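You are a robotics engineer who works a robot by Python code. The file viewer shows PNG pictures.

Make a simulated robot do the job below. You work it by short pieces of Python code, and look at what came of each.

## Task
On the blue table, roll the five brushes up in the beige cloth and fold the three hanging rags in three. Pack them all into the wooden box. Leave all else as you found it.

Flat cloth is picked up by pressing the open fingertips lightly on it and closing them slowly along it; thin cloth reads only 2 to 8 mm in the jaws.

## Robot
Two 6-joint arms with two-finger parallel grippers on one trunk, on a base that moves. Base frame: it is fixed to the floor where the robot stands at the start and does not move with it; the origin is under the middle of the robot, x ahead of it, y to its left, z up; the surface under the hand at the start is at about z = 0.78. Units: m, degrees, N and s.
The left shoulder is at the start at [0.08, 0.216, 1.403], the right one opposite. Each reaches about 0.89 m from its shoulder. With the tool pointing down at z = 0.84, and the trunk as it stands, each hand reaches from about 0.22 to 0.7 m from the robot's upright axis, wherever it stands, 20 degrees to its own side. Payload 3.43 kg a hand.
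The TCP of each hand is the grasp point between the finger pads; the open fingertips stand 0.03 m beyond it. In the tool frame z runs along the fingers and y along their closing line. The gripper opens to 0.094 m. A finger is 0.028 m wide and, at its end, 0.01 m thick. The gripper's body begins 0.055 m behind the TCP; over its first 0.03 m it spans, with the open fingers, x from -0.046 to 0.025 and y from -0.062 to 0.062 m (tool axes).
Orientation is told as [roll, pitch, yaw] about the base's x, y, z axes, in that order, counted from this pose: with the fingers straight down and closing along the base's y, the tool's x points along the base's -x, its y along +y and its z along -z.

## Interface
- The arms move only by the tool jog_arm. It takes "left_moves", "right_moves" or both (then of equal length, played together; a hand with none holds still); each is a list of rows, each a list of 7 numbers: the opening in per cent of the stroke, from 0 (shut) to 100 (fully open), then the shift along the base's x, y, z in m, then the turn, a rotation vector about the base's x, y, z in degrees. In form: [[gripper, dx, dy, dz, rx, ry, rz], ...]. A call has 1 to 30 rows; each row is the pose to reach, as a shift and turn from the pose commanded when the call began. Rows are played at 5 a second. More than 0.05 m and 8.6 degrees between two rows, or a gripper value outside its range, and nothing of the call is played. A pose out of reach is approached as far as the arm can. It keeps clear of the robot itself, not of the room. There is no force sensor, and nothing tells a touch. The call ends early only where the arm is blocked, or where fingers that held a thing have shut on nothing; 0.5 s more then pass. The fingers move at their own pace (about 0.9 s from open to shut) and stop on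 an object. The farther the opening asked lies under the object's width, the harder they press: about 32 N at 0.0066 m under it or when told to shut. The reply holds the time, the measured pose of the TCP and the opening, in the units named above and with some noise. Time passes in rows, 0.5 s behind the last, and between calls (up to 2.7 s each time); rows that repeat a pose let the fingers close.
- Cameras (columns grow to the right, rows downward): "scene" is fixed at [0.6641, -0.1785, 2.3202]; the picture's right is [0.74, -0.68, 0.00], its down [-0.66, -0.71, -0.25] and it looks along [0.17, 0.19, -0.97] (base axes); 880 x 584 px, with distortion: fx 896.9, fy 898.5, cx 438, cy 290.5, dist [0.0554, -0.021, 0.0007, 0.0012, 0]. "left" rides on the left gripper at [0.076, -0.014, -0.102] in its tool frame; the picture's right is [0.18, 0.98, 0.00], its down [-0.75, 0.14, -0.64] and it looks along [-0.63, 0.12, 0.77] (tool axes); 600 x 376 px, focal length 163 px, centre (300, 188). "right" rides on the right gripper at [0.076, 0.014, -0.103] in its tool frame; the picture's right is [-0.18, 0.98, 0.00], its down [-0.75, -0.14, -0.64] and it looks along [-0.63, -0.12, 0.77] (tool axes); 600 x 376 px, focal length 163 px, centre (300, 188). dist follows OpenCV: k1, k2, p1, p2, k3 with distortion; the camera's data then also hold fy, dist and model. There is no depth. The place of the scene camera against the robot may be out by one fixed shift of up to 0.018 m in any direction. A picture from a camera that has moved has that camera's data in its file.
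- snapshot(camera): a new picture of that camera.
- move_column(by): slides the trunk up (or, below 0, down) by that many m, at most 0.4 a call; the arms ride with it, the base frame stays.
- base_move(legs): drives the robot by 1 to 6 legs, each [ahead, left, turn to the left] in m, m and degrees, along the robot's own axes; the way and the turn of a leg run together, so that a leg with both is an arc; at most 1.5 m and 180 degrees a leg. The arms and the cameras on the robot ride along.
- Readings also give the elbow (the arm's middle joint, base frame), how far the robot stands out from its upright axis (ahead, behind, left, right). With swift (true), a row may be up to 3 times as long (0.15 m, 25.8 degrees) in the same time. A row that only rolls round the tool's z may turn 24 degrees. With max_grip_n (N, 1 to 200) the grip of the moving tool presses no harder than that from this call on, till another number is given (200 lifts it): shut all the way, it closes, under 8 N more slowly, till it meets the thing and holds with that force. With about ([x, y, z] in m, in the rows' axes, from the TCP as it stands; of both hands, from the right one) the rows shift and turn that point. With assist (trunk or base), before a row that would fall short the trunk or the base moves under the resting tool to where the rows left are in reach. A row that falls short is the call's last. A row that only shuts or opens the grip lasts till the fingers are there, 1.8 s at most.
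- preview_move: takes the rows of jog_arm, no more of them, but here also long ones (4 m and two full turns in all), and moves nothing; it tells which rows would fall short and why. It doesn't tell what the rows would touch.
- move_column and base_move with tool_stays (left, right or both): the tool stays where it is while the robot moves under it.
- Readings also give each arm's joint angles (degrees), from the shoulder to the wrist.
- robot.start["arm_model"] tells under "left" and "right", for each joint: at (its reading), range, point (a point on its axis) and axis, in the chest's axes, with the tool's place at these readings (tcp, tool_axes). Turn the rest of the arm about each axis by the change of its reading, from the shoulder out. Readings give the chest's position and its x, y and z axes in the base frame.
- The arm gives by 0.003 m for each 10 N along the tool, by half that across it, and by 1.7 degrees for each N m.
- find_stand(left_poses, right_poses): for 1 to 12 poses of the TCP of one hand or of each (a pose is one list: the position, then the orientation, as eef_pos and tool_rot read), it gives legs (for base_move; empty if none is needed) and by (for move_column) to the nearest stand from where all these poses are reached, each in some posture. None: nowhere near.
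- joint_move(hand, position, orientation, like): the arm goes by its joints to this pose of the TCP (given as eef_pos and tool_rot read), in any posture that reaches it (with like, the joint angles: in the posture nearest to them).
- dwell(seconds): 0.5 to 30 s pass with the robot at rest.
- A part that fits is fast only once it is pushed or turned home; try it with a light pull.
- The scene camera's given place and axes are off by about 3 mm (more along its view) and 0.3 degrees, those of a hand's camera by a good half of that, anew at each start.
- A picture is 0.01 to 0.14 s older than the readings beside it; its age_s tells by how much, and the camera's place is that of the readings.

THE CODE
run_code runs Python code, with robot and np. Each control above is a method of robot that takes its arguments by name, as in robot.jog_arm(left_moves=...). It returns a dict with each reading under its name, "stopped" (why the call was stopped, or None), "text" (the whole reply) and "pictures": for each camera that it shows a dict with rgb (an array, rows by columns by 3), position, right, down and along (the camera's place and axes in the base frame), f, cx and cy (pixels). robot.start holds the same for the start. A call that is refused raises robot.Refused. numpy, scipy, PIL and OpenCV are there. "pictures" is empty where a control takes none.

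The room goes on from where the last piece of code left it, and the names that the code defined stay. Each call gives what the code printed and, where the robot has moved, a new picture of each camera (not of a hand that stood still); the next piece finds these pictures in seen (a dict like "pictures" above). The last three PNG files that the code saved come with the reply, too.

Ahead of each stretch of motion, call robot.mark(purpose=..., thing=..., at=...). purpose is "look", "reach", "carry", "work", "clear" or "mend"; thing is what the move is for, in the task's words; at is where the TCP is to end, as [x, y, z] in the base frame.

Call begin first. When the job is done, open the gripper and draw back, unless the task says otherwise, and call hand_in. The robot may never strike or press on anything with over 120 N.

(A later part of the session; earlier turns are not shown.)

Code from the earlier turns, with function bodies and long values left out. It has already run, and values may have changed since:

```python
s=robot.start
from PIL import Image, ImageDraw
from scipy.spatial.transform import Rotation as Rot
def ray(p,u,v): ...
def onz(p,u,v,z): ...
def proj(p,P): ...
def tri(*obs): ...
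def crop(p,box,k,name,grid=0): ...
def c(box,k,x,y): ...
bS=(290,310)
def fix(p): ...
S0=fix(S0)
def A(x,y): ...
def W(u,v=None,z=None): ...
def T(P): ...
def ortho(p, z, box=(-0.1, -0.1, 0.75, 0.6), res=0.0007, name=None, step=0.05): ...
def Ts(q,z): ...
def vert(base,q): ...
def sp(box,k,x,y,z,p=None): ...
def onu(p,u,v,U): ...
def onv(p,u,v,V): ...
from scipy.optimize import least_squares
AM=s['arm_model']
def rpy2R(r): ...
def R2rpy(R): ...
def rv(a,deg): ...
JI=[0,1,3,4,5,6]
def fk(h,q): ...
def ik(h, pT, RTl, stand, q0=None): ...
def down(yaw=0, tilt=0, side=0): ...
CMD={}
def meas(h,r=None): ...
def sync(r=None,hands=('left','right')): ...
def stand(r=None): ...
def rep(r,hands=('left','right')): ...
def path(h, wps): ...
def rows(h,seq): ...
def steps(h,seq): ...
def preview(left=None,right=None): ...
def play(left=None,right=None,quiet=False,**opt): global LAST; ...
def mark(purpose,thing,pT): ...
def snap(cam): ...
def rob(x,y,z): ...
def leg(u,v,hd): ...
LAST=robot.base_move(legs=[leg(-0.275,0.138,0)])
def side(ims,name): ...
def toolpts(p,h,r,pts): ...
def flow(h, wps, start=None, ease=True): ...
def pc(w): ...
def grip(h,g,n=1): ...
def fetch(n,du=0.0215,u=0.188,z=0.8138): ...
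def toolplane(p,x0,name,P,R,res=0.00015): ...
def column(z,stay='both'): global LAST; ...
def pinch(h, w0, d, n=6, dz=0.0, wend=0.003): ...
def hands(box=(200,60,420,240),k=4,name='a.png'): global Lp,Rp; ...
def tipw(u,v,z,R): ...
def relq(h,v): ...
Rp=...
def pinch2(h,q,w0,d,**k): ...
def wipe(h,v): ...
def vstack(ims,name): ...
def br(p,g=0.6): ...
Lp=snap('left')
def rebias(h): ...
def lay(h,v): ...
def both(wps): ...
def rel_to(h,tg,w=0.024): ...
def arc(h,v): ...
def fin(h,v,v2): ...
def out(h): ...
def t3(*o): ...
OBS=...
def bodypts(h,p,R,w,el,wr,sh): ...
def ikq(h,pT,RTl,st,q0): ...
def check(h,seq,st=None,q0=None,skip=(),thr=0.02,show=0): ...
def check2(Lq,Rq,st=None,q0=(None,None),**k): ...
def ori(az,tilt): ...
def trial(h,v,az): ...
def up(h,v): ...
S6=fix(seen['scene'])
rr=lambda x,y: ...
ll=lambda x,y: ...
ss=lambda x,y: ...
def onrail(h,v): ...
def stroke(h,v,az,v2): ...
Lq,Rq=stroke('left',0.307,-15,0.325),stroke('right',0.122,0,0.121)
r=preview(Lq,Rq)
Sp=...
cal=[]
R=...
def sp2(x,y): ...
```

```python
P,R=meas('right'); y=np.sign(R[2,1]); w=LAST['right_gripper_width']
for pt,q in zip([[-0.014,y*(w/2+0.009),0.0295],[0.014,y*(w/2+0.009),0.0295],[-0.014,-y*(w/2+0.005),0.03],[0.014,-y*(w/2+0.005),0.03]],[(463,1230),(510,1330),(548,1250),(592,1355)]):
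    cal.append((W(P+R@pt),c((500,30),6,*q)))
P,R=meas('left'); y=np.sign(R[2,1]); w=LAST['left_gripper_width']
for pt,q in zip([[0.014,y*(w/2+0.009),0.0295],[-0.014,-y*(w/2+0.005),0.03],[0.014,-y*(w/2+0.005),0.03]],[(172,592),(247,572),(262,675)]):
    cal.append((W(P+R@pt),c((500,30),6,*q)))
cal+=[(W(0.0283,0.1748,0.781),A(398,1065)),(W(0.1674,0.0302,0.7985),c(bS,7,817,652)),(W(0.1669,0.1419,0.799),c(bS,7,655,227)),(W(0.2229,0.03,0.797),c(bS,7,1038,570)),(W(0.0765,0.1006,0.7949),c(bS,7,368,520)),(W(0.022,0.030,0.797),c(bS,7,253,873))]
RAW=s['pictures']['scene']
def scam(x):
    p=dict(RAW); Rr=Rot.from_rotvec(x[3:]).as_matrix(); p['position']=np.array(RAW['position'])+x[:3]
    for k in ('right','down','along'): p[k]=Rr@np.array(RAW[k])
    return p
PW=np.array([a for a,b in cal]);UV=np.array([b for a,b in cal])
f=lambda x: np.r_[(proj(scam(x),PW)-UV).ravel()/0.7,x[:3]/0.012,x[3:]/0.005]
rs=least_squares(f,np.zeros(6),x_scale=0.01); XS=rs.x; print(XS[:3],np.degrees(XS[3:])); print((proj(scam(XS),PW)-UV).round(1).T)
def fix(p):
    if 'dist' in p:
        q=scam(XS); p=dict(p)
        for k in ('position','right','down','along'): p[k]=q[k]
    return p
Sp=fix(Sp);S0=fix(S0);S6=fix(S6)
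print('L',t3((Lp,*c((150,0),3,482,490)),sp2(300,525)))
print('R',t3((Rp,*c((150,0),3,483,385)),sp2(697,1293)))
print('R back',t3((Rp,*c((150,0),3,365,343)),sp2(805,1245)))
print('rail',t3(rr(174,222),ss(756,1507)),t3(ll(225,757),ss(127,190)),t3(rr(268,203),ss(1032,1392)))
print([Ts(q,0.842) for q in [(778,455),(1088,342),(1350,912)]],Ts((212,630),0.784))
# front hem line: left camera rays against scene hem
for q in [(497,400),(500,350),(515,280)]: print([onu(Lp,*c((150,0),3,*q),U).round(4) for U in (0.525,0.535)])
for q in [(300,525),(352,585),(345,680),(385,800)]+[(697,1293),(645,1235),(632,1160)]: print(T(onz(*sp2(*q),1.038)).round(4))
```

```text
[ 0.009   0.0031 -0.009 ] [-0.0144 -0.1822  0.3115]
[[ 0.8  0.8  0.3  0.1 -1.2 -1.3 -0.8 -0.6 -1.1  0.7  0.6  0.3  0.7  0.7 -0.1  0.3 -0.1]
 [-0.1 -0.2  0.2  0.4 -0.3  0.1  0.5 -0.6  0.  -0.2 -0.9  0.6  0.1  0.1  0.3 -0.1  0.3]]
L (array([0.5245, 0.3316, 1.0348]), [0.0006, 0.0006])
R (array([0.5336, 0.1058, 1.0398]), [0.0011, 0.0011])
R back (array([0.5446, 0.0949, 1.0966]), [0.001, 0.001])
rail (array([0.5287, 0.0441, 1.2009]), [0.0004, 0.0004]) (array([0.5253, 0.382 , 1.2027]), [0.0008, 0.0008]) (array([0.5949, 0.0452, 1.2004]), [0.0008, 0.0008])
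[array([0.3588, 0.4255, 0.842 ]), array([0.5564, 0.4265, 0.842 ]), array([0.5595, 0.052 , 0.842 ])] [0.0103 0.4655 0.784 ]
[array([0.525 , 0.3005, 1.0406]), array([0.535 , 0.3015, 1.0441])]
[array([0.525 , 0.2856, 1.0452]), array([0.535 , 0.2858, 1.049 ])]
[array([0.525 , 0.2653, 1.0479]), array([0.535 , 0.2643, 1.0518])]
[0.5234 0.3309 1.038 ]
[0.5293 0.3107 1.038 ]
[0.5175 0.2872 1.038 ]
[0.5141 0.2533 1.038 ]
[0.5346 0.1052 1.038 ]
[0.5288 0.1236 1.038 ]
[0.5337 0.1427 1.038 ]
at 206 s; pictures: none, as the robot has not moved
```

```python
def hemgrasp(h,H,R,w=0.05,depth=0.024,gap=0.004):
    z=R[:,2]; n=R[:,1]*np.sign(R[2,1]); H=np.array(H,float)
    tipc=H+depth*z-gap*n+w/2*n; P=tipc-0.03*z
    q=flow(h,[(P-0.022*z-0.009*n,R,pc(w),3),(P-0.002*z-0.005*n,R,pc(w),3),(P,R,pc(w),2)])
    return q+[(P,R,pc(x)) for x in (w*0.8,w*0.6,w*0.4,w*0.2,0,0,0)]
Lq=hemgrasp('left',[0.530,0.3155,1.0375],ori(-15,120));Rq=hemgrasp('right',[0.532,0.1215,1.040],ori(0,120))
check2(Lq,Rq,skip=('grey',)); r=preview(Lq,Rq)
if 'short' not in r['text']:
    mark('reach','grey rag',Lq[-1][0]); play(Lq,Rq,max_grip_n=15); hands((150,0,450,240),3)
    Sp=snap('scene'); crop(br(Sp,0.8),(500,30,700,270),5,'c.png',10)
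```

```text
left end q [  7.  35.  71. 128. -24. -30.] max joint step 2.4 near: {}
right end q [ -25.   45.   53. -136.  -31.   38.] max joint step 3.2 near: {}
arms apart min 0.079 row 6
left 15 max step [0.013 0.   ]
right 15 max step [0.014 0.   ]
every row is in reach
t 212.4 stopped None
  left [0.5152 0.3189 1.0525] err mm [ 0.3 -0.7 -0.2] deg [-0.1  0.4  0.1] w 0.0027 q [6.7, 35.2, 0.0, 71.5, 127.4, -23.4, -28.7]
  right [0.5157 0.1219 1.0547] err mm [-0.6  0.4 -0.5] deg [-0.1 -0.   0.2] w 0.002 q [-24.8, 45.1, 0.0, 53.7, -136.4, -31.2, 37.9]
at 212 s; pictures: scene, right, left, a.png, c.png
```

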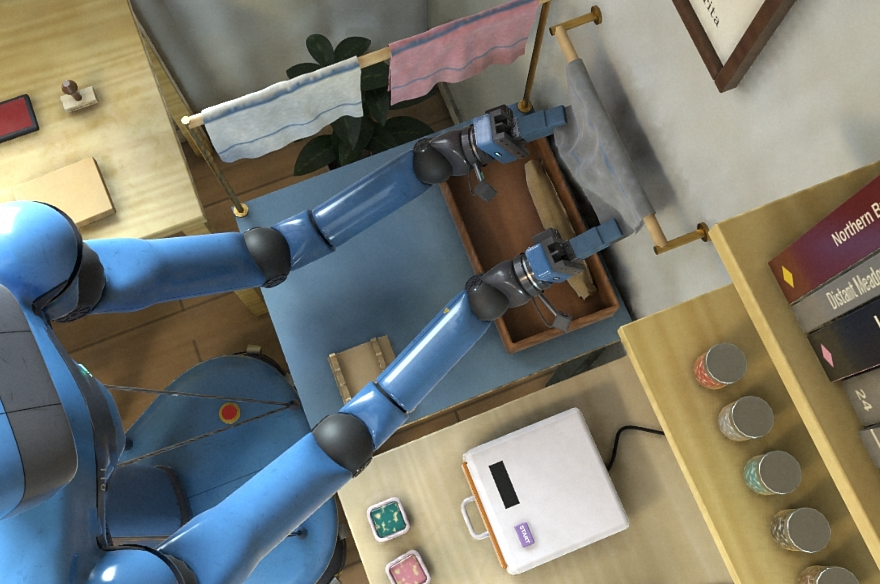

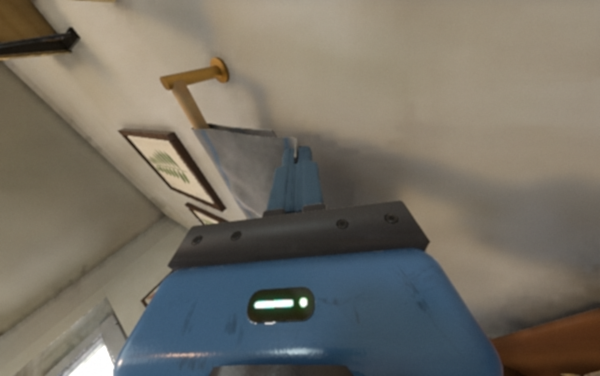

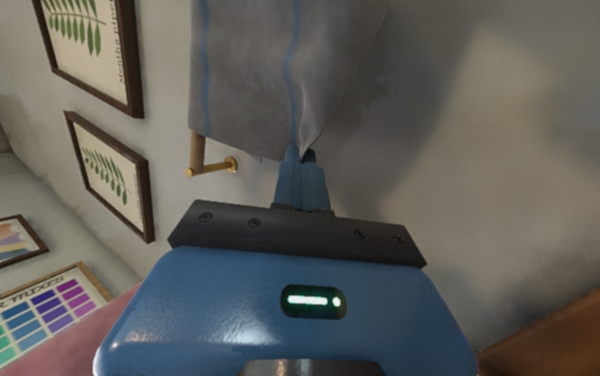

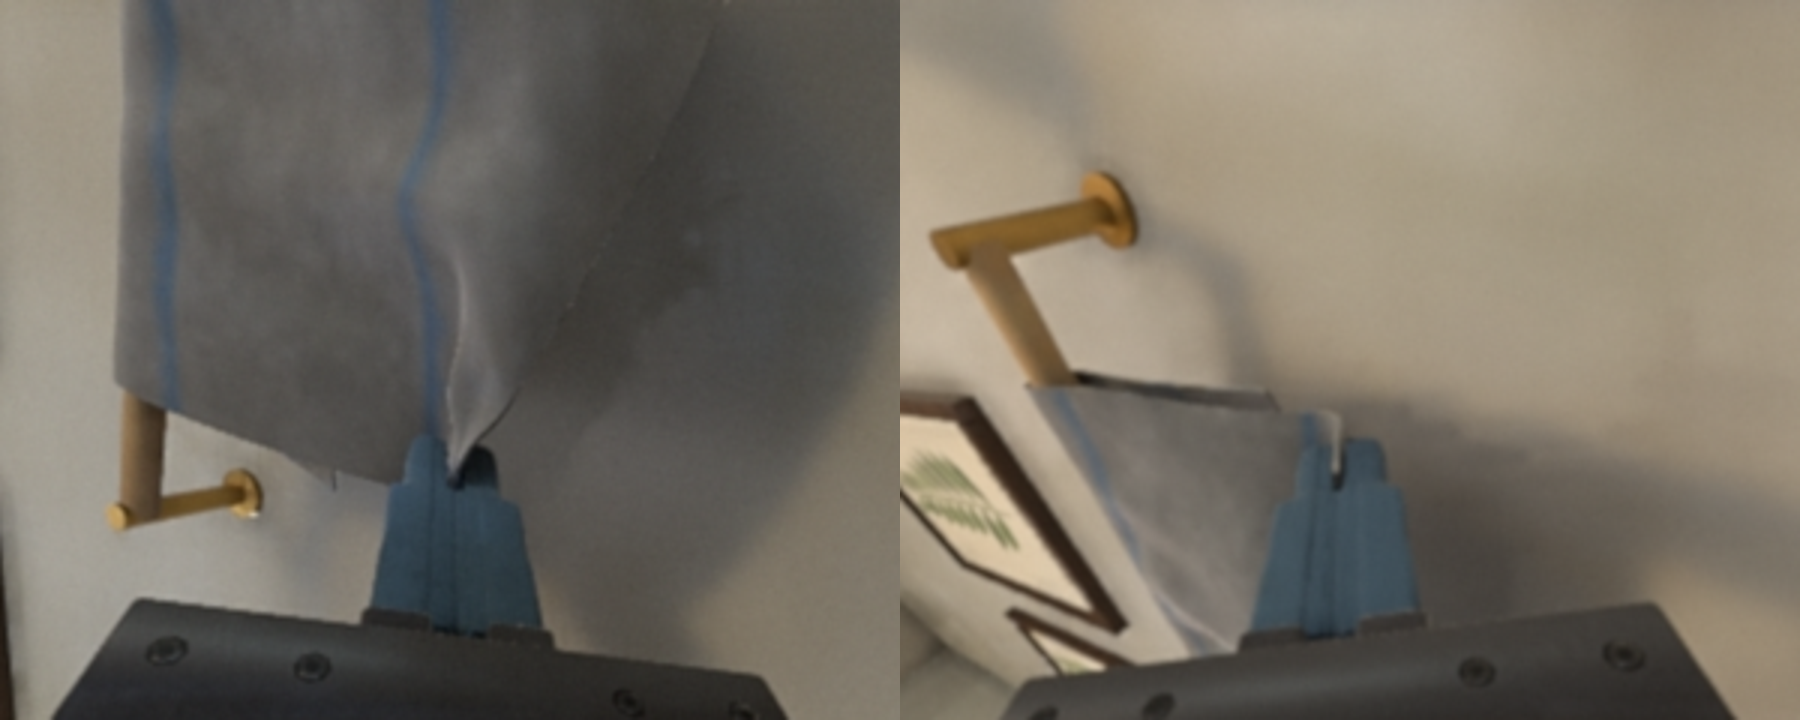

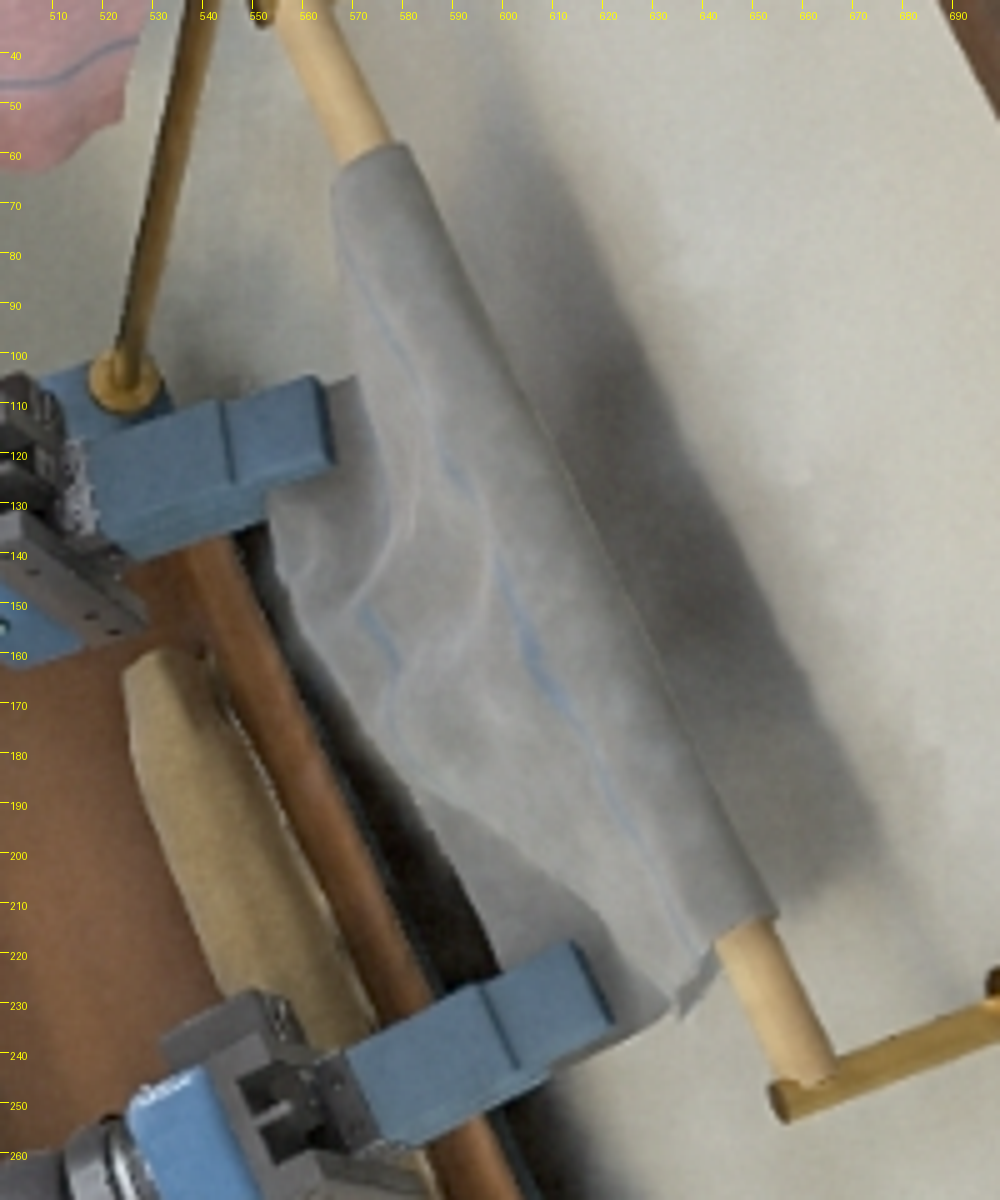

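```python
def two(wps,start=None):
    # wps: (u,vc,half,z_tip,tilt,azL,n)
    out=[]
    for k,(h,sg) in enumerate((('left',1),('right',-1))):
        w=[]
        for (u,vc,hf,z,t,az,n) in wps:
            R=ori(az if h=='left' else 0,t); w.append((tipw(u,vc+sg*hf,z,R),R,0,n))
        out.append(flow(h,w,start=None if start is None else start[k]))
    return out
Lq,Rq=two([(0.50,0.217,0.096,1.09,106,-14,5),(0.43,0.222,0.097,1.15,88,-8,6),(0.35,0.24,0.098,1.185,76,-2,6),(0.325,0.275,0.098,1.16,68,0,6)])
qs=check2(Lq,Rq,skip=('grey',)); r=preview(Lq,Rq)
for cz in (1.33,1.38):
    L2q,R2q=two([(0.338,0.287,0.098,1.07,55,0,5),(0.29,0.287,0.098,1.02,45,0,5),(0.12,0.287,0.098,0.86,18,0,10),(0.21,0.287,0.098,0.79,15,0,8)],start=(Lq[-1],Rq[-1]))
    check2(L2q,R2q,st=stand()[:3]+(cz,),q0=qs,skip=('grey',),show=5)
```

```text
left end q [  13.   43.  135.   13. -110.   90.] max joint step 18.4 near: {}
right end q [-44.  49. 111. -41. -97. -76.] max joint step 16.0 near: {}
arms apart min 0.049 row 23
left 23 max step [0.018 3.387]
right 23 max step [0.018 3.198]
every row is in reach
    1 [ 13.  16. 133.  12. -85.  83.] el [-0.08  0.33  0.99] wr [0.11 0.38 1.25]
    6 [ 13.  14. 124.  11. -86.  81.] el [-0.09  0.33  0.99] wr [0.15 0.39 1.2 ]
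    11 [ 15.   8. 128.  10. -95.  80.] el [-0.12  0.32  0.98] wr [0.12 0.39 1.18]
    16 [  17.   -4.  132.    8. -102.   76.] el [-0.2   0.3   0.97] wr [0.07 0.39 1.13]
    21 [ 18. -10. 126.   5. -99.  74.] el [-0.23  0.29  0.97] wr [0.05 0.39 1.07]
    26 [ 14.  -0. 108.   4. -92.  77.] el [-0.17  0.31  0.97] wr [0.13 0.39 1.03]
    28 [ 13.   2. 103.   3. -91.  77.] el [-0.16  0.31  0.97] wr [0.15 0.39 1.02]
left end q [ 13.   2. 103.   3. -91.  77.] max joint step 4.0 near: {'white': (0.017, 'body', 17), 'pink': (0.019, 'body', 6), 'table': (0.007, 'finger', 28)}
    1 [-44.  29. 109. -39. -83. -63.] el [-0.06  0.01  1.03] wr [0.11 0.18 1.25]
    6 [-42.  29. 100. -32. -85. -59.] el [-0.05  0.01  1.03] wr [0.15 0.19 1.2 ]
    11 [-45.  24. 104. -28. -94. -56.] el [-0.08 -0.    1.01] wr [0.12 0.19 1.18]
    16 [ -49.   16.  107.  -20. -104.  -49.] el [-0.12 -0.03  0.99] wr [0.07 0.19 1.13]
    21 [ -51.   11.  102.  -14. -102.  -44.] el [-0.14 -0.05  0.98] wr [0.05 0.19 1.07]
    26 [-43.  18.  84. -10. -91. -48.] el [-0.1  -0.03  1.  ] wr [0.13 0.19 1.03]
    28 [-42.  20.  79. -10. -88. -49.] el [-0.09 -0.02  1.  ] wr [0.15 0.19 1.02]
right end q [-42.  20.  79. -10. -88. -49.] max joint step 4.1 near: {'rack': (0.019, 'finger', 26), 'table': (0.007, 'finger', 28)}
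arms apart min 0.049 row 3
    1 [ 13.   9. 130.  12. -75.  81.] el [-0.12  0.32  1.03] wr [0.11 0.38 1.25]
    6 [ 13.   9. 120.  11. -77.  79.] el [-0.12  0.32  1.03] wr [0.15 0.39 1.2 ]
    11 [ 15.   3. 123.  10. -85.  78.] el [-0.15  0.32  1.02] wr [0.12 0.39 1.18]
    16 [ 17.  -8. 126.   7. -92.  75.] el [-0.22  0.3   1.02] wr [0.07 0.39 1.13]
    21 [ 18. -12. 119.   5. -90.  73.] el [-0.25  0.29  1.02] wr [0.05 0.39 1.07]
    26 [ 14.  -1. 100.   4. -84.  76.] el [-0.18  0.31  1.02] wr [0.13 0.39 1.03]
    28 [ 13.   2.  95.   3. -82.  77.] el [-0.16  0.31  1.02] wr [0.15 0.39 1.02]
left end q [ 13.   2.  95.   3. -82.  77.] max joint step 4.2 near: {'white': (0.017, 'body', 17), 'pink': (0.019, 'body', 6), 'table': (0.007, 'finger', 28)}
    1 [-44.  24. 107. -40. -77. -58.] el [-0.08 -0.    1.07] wr [0.11 0.18 1.25]
    6 [-42.  25.  96. -33. -79. -54.] el [-0.07 -0.    1.07] wr [0.15 0.19 1.2 ]
    11 [-45.  21.  99. -28. -87. -53.] el [-0.09 -0.02  1.05] wr [0.12 0.19 1.18]
    16 [-49.  13. 101. -20. -96. -46.] el [-0.13 -0.04  1.03] wr [0.07 0.19 1.13]
    21 [-51.   9.  95. -13. -93. -42.] el [-0.15 -0.06  1.03] wr [0.05 0.19 1.07]
    26 [-43.  18.  75. -10. -82. -46.] el [-0.1  -0.03  1.05] wr [0.13 0.19 1.03]
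    28 [-42.  21.  69. -10. -79. -47.] el [-0.09 -0.02  1.05] wr [0.15 0.19 1.02]
right end q [-42.  21.  69. -10. -79. -47.] max joint step 4.5 near: {'rack': (0.019, 'finger', 26), 'table': (0.007, 'finger', 28)}
arms apart min 0.049 row 3
at 212 s; pictures: scene
```

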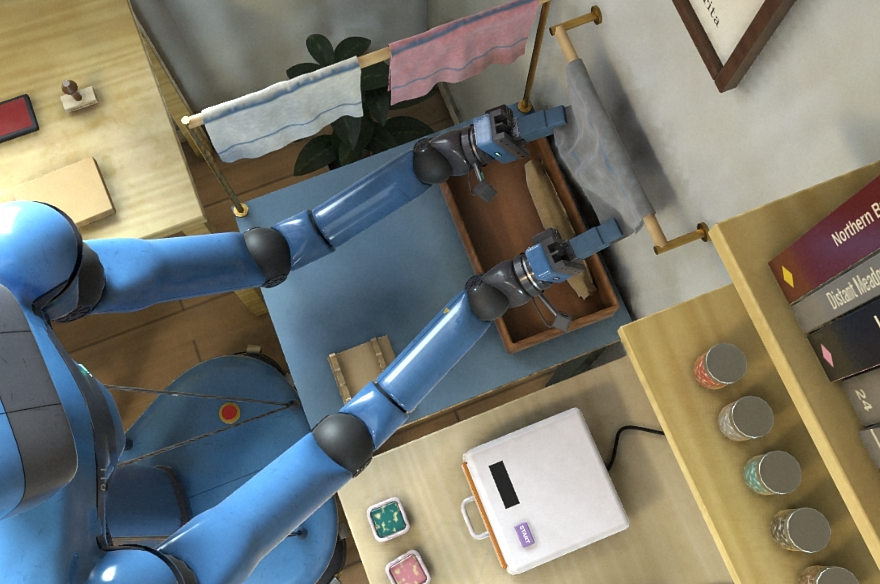

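```python
mark('carry','grey rag',Lq[-1][0]); play(Lq,Rq); column(1.285)
OBS.pop('grey')
hands((0,0,600,376),1,'a.png')
```

```text
t 217.4 stopped None
  left [0.2972 0.3732 1.1714] err mm [0.1 0.2 0.2] deg [-0.2  0.1 -0. ] w 0.0027 q [13.1, 43.4, 0.0, 134.8, 12.8, -110.3, 89.7]
  right [0.2969 0.1779 1.1703] err mm [-0.3  0.9 -0.9] deg [-0.  -0.5 -0. ] w 0.002 q [-44.5, 48.9, 0.0, 111.2, -40.8, -96.7, -76.1]
None (np.float64(-0.2885557279463246), np.float64(0.08607648848185377), np.float64(-0.21307406165874454), np.float64(1.2831))
t 219.8 stopped None
  left [0.2971 0.3727 1.1702] err mm [-0.  -0.3 -1. ] deg [-0.2  0.1 -0.1] w 0.0027 q [13.0, 23.0, 0.0, 136.2, 12.0, -91.8, 85.6]
  right [0.2972 0.1775 1.1698] err mm [ 0.   0.5 -1.4] deg [-0.  -0.5 -0. ] w 0.002 q [-44.4, 33.8, 0.0, 112.2, -40.5, -86.0, -67.0]
at 220 s; pictures: scene, right, left, a.png
```

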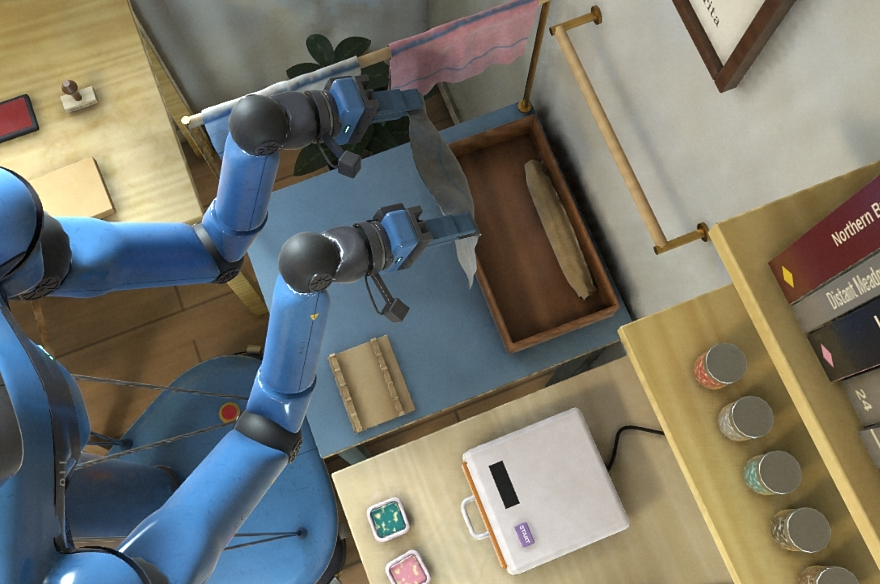

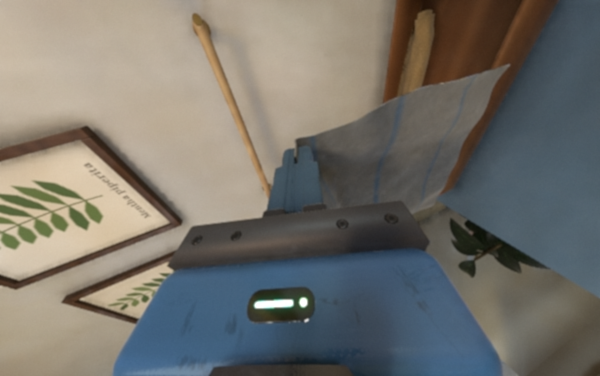

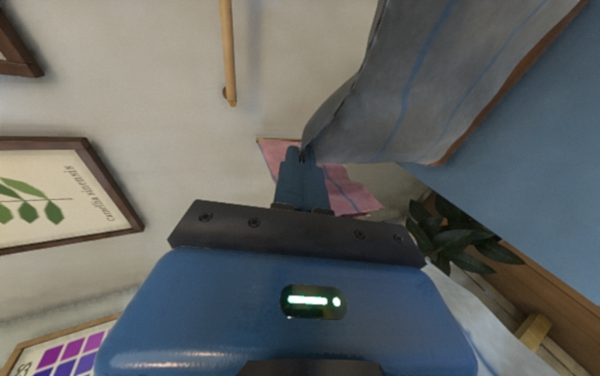

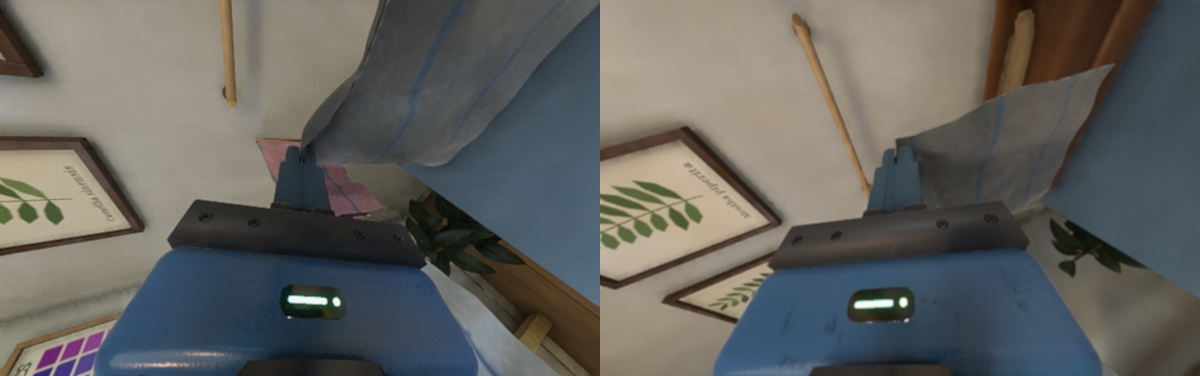

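```python
Sp=snap('scene'); Image.fromarray(Sp['rgb']).save('s.png')
hands((0,0,600,376),1,'a.png')
ortho(Sp,0.78,name='o.png')
```

```text
at 221 s; pictures: s.png, a.png, o.png
```

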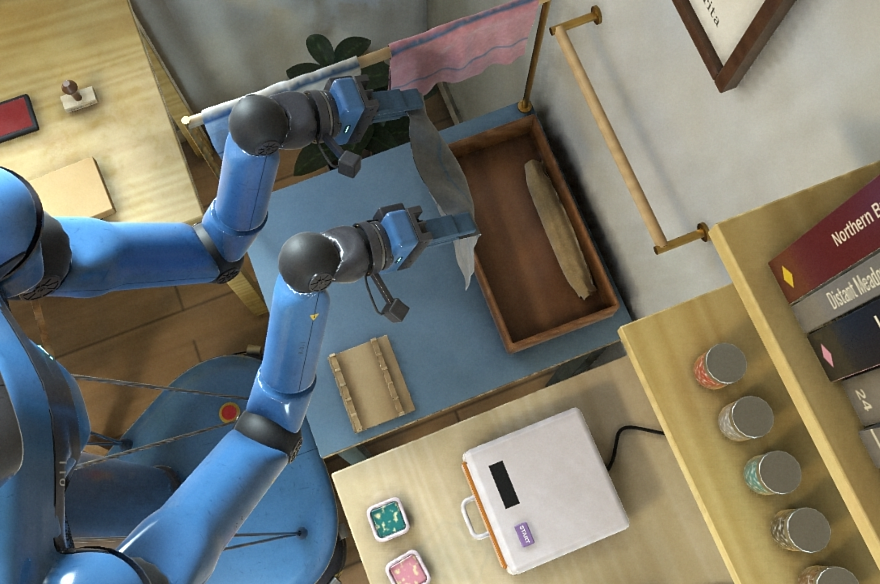

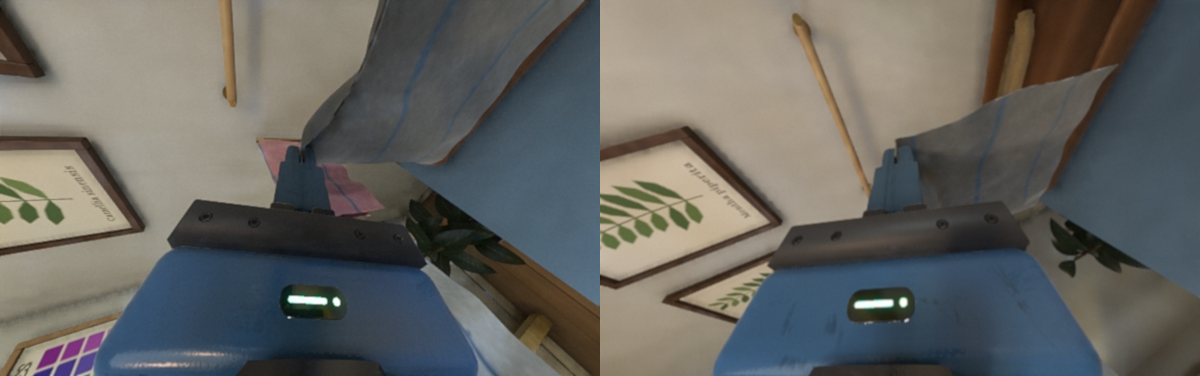

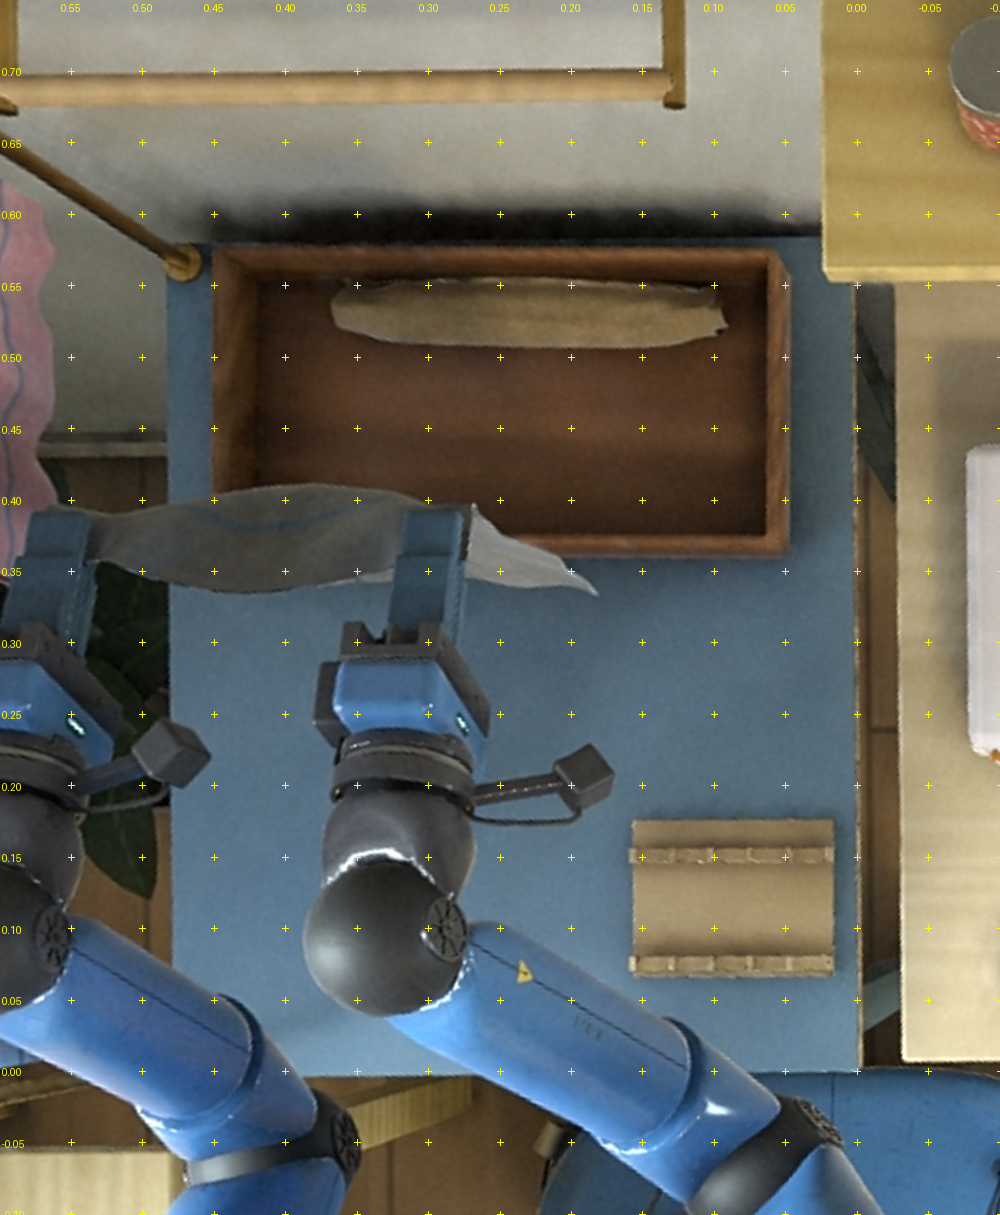

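```python
crop(Sp,(380,80,520,310),4,'a.png',20)
crop(br(Rp),(280,20,560,240),4,'b.png',20)
crop(br(Lp),(280,0,600,200),4,'c.png',20)
print(AM['right']['range'])
st=stand();print(st)
for t in (15,0,-15,-25,-35):
    for h,v in (('left',0.385),('right',0.189)):
        R=ori(0,t); print(t,h,ik(h,tipw(0.205,v,0.79,R),R,st,np.array(LAST[h+'_joint angles'])[JI]))
```

```text
[[-107.0, 107.0], [-66.0, 124.0], [0.0, 0.0], [2.0, 147.0], [-164.0, 164.0], [-115.0, 115.0], [-172.0, 172.0]]
(np.float64(-0.2885557279463246), np.float64(0.08607648848185377), np.float64(-0.21307406165874454), np.float64(1.2831))
15 left (array([ 14.,   3., 111.,   3., -99.,  78.]), np.float64(0.0), array([-0.153,  0.314,  0.923]), array([0.144, 0.385, 1.017]))
15 right (array([-42.,  21.,  87., -10., -96., -50.]), np.float64(0.0), array([-0.089, -0.021,  0.957]), array([0.144, 0.189, 1.017]))
0 left (array([  12.,   12.,  100.,    0., -113.,   79.]), np.float64(0.0), array([-0.096,  0.324,  0.937]), array([0.205, 0.385, 1.025]))
0 right (array([ -38.,   29.,   76.,    0., -104.,  -52.]), np.float64(0.0), array([-0.046, -0.004,  0.983]), array([0.205, 0.189, 1.025]))
-15 left (array([  10.,   19.,   86.,   -3., -115.,   79.]), np.float64(0.027), array([-0.055,  0.328,  0.954]), array([0.256, 0.383, 1.003]))
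-15 right (array([ -34.,   38.,   58.,    9., -108.,  -54.]), np.float64(0.0), array([0.   , 0.011, 1.021]), array([0.266, 0.189, 1.017]))
-25 left (array([   9.,   28.,   68.,   -5., -115.,   79.]), np.float64(0.0445), array([-0.008,  0.334,  0.98 ]), array([0.307, 0.385, 0.978]))
-25 right (array([ -32.,   47.,   38.,   13., -107.,  -57.]), np.float64(0.0), array([0.038, 0.024, 1.064]), array([0.304, 0.189, 1.003]))
-35 left (array([   9.,   49.,   26.,   -5., -115.,   81.]), np.float64(0.035), array([0.085, 0.346, 1.071]), array([0.379, 0.391, 0.954]))
-35 right (array([-30.,  59.,  12.,  17., -99., -61.]), np.float64(0.0132), array([0.075, 0.035, 1.128]), array([0.325, 0.18 , 0.991]))
at 221 s; pictures: a.png, b.png, c.png
```

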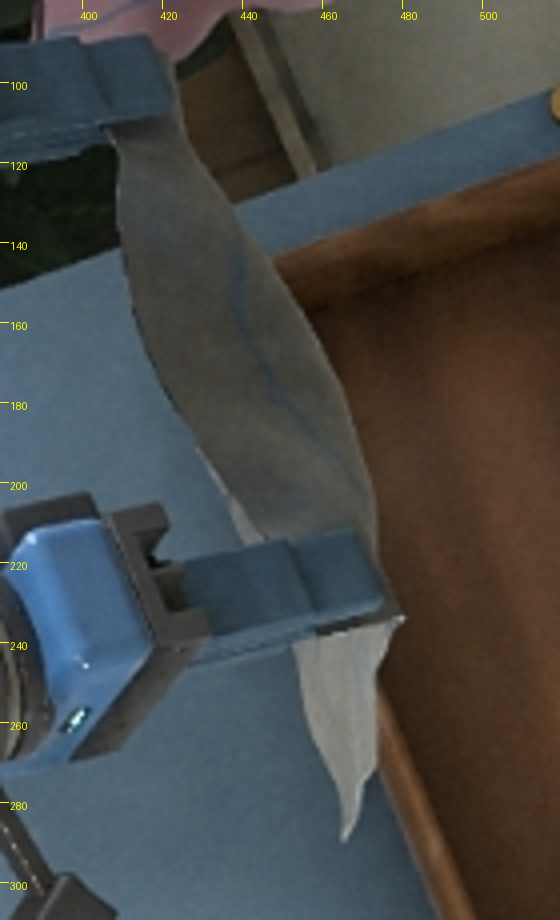

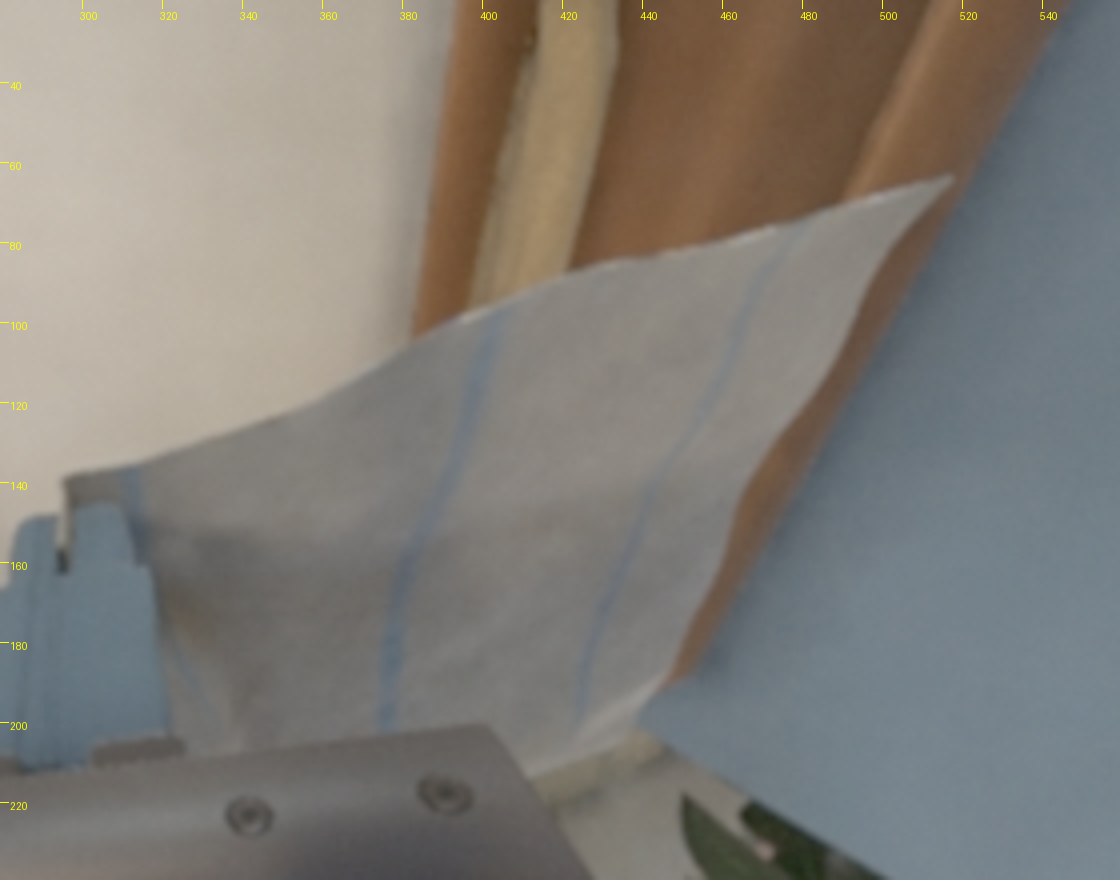

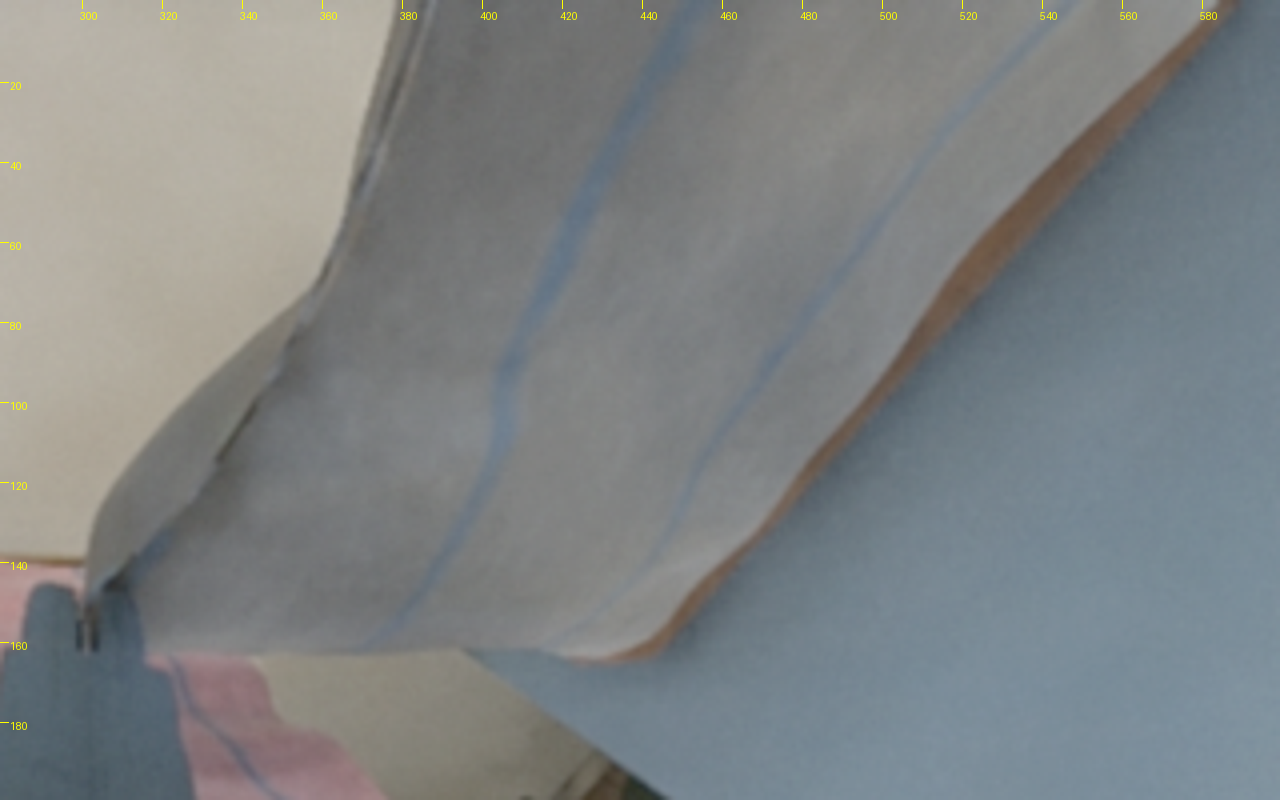

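```python
print(t3((Sp,465.3,289.5),(Rp,517.5,63.5)))
print(t3((Sp,480.3,234),(Rp,295.5,139)))
for u in (0.31,0.32,0.33): print(u,T(onu(Rp,403,97,u)) if False else '')
wps=[(0.335,0.283,0.098,1.065,56,0,5),(0.305,0.287,0.098,1.028,48,0,2),(0.21,0.287,0.098,0.94,30,0,5),(0.122,0.287,0.098,0.862,14,0,5)]
Lq,Rq=two(wps)
check2(Lq,Rq,show=3)
preview(Lq,Rq)
```

```text
(array([0.3193, 0.1554, 0.8976]), [0.0004, 0.0004])
(array([0.3334, 0.1598, 1.1569]), [0.001, 0.001])
0.31 
0.32 
0.33 
    1 [ 13.  22. 135.  12. -91.  85.] el [-0.04  0.34  0.96] wr [0.11 0.37 1.24]
    4 [ 13.  19. 130.  11. -91.  83.] el [-0.06  0.34  0.95] wr [0.13 0.38 1.21]
    7 [ 14.  16. 129.  10. -98.  82.] el [-0.08  0.33  0.95] wr [0.13 0.39 1.19]
    10 [  15.   11.  132.    9. -106.   81.] el [-0.11  0.33  0.93] wr [0.11 0.39 1.16]
    13 [  16.    4.  133.    8. -111.   78.] el [-0.15  0.32  0.92] wr [0.08 0.39 1.13]
    16 [  17.   -3.  133.    5. -114.   76.] el [-0.19  0.31  0.92] wr [0.06 0.39 1.1 ]
    17 [  17.   -4.  132.    4. -115.   75.] el [-0.19  0.31  0.92] wr [0.06 0.38 1.09]
left end q [  17.   -4.  132.    4. -115.   75.] max joint step 3.8 near: {'white': (0.017, 'body', 14)}
    1 [-44.  33. 111. -40. -86. -66.] el [-0.04  0.03  1.  ] wr [0.11 0.18 1.24]
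    4 [-43.  32. 106. -35. -87. -63.] el [-0.04  0.02  1.  ] wr [0.13 0.18 1.21]
    7 [-43.  30. 104. -31. -95. -61.] el [-0.05  0.02  0.99] wr [0.13 0.19 1.19]
    10 [ -45.   26.  107.  -26. -103.  -58.] el [-0.07  0.01  0.97] wr [0.11 0.19 1.16]
    13 [ -48.   21.  108.  -20. -109.  -53.] el [-0.1  -0.01  0.96] wr [0.08 0.19 1.13]
    16 [ -50.   16.  108.  -14. -113.  -47.] el [-0.12 -0.03  0.95] wr [0.06 0.19 1.1 ]
    17 [ -49.   16.  107.  -12. -114.  -46.] el [-0.12 -0.03  0.95] wr [0.07 0.19 1.09]
right end q [ -49.   16.  107.  -12. -114.  -46.] max joint step 3.7 near: {}
arms apart min 0.049 row 1
left 17 max step [0.027 4.18 ]
right 17 max step [0.027 4.159]
every row is in reach
at 221 s; pictures: scene
```

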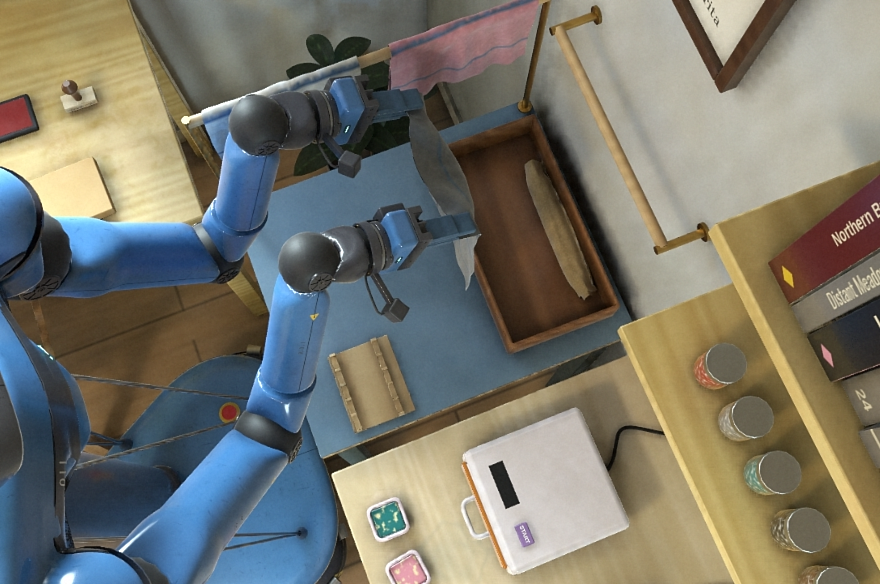

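```python
wps=[(0.336,0.286,0.098,1.085,58,0,4),(0.324,0.29,0.098,1.042,51,0,2),(0.292,0.29,0.098,1.016,45,0,2),(0.21,0.29,0.098,0.937,31,0,5),(0.12,0.29,0.098,0.857,17,0,6)]
Lq,Rq=two(wps)
check2(Lq,Rq)
r=preview(Lq,Rq)
if 'every row' in r['text']:
    mark('work','grey rag: lay it on the table for the first fold',Rq[-1][0])
    play(Lq,Rq)
    Sp=snap('scene'); ortho(Sp,0.782,box=(0,0.1,0.42,0.5),res=0.0005,name='o.png')
    hands((0,0,600,376),1,'a.png')
```

```text
left end q [  19.   -6.  133.    6. -111.   74.] max joint step 2.9 near: {'white': (0.014, 'body', 19)}
right end q [ -51.   15.  108.  -14. -111.  -45.] max joint step 3.0 near: {}
arms apart min 0.049 row 1
left 19 max step [0.023 3.569]
right 19 max step [0.023 3.546]
every row is in reach
t 225.5 stopped None
  left [0.1111 0.3884 0.8867] err mm [-0.1  0.4  1. ] deg [0.1 0.2 0. ] w 0.0027 q [18.6, -5.9, 0.0, 133.5, 5.5, -111.5, 74.3]
  right [0.1111 0.1919 0.8867] err mm [-0.1 -0.1  1. ] deg [-0.1  0.3 -0.1] w 0.002 q [-51.1, 14.8, 0.0, 108.1, -14.0, -111.7, -45.5]
at 226 s; pictures: scene, right, left, o.png, a.png
```

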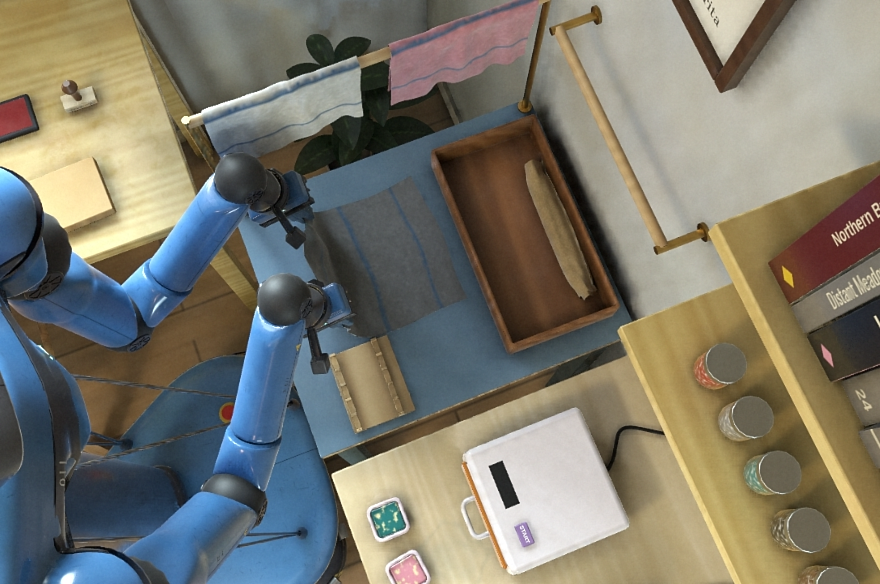

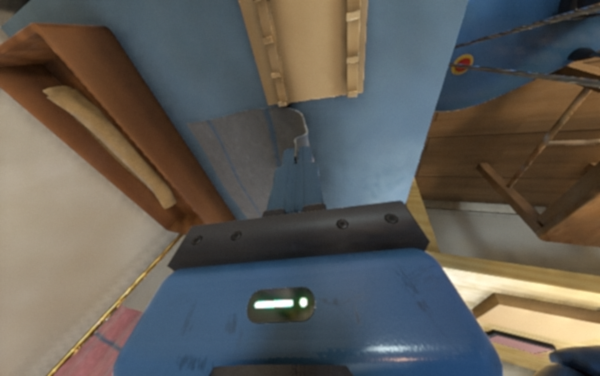

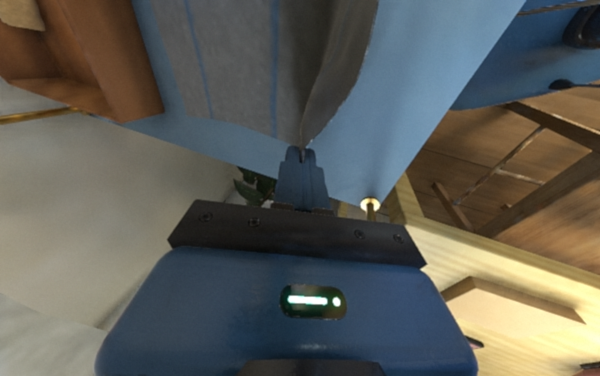

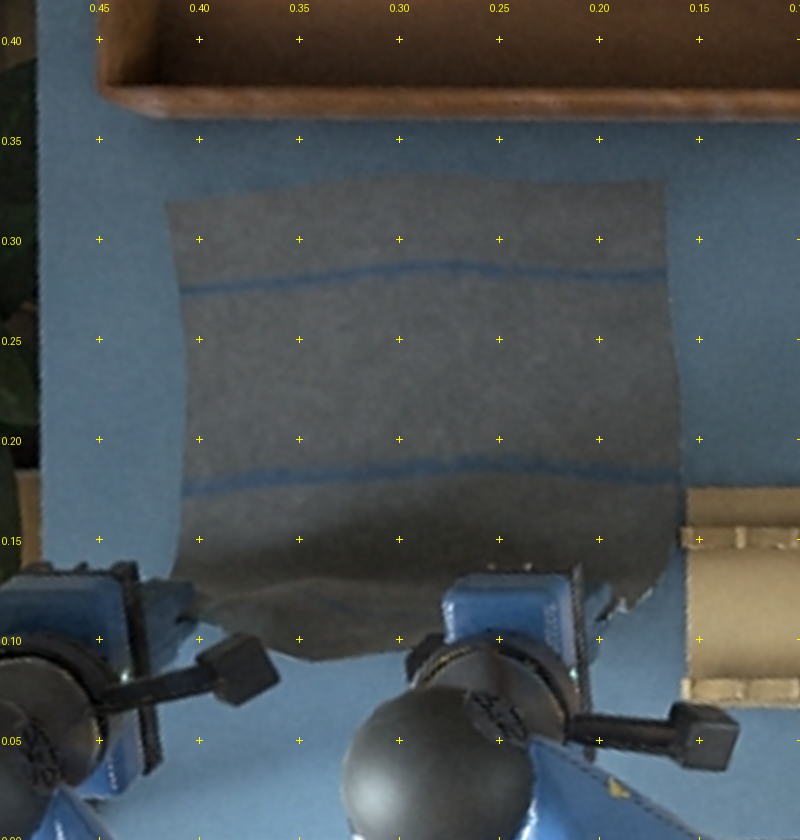

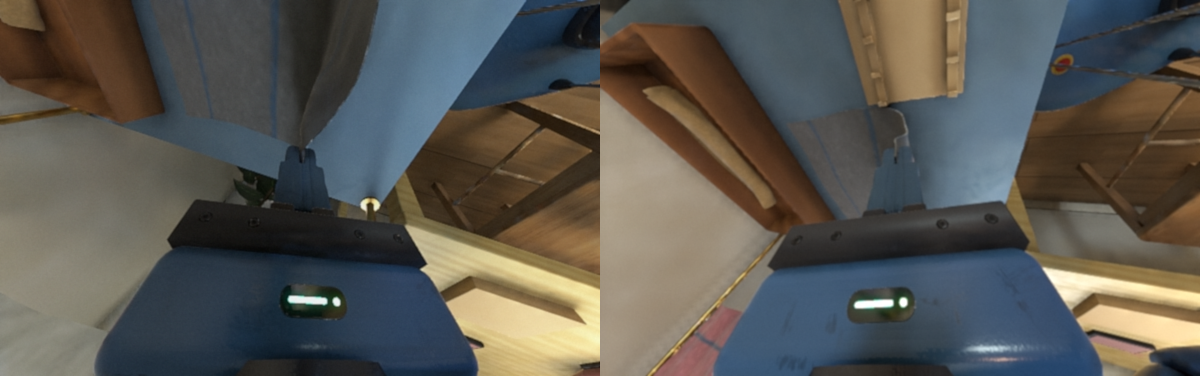

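```python
def two2(wl,wr,start=(None,None),g=0):
    out=[]
    for h,w,s in (('left',wl,start[0]),('right',wr,start[1])):
        out.append(flow(h,[(tipw(u,v,z,ori(0,t)),ori(0,t),g,n) for (u,v,z,t,n) in w],start=s))
    return out
Lq,Rq=two2([(0.128,0.389,0.838,13,2),(0.163,0.389,0.819,7,3),(0.191,0.389,0.791,3,3)],
           [(0.131,0.186,0.838,13,2),(0.169,0.181,0.819,7,3),(0.199,0.181,0.791,3,3)])
check2(Lq,Rq)
r=preview(Lq,Rq)
if 'every row' in r['text']:
    mark('work','grey rag: first fold',Rq[-1][0])
    play(Lq,Rq)
    Sp=snap('scene'); ortho(Sp,0.784,box=(0,0.1,0.42,0.5),res=0.0005,name='o.png')
    hands((180,0,420,220),4,'a.png')
```

```text
left end q [  13.    9.  105.    1. -111.   78.] max joint step 4.3 near: {'white': (0.013, 'body', 1), 'table': (0.01, 'finger', 8)}
right end q [ -38.   25.   81.   -2. -104.  -52.] max joint step 4.6 near: {'rack': (0.011, 'finger', 7), 'table': (0.01, 'finger', 8)}
arms apart min 0.053 row 1
left 8 max step [0.016 2.089]
right 8 max step [0.016 2.089]
every row is in reach
t 227.6 stopped None
  left [0.1893 0.3891 0.8223] err mm [-0.1  0.1  1.3] deg [ 0.2 -0.  -0.1] w 0.0027 q [12.9, 8.7, 0.0, 105.6, 0.5, -111.3, 77.4]
  right [0.1974 0.1812 0.8215] err mm [0.  0.2 0.5] deg [ 0.2  0.2 -0.1] w 0.002 q [-38.2, 25.4, 0.0, 81.2, -1.6, -104.2, -52.3]
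at 228 s; pictures: scene, right, left, o.png, a.png
```

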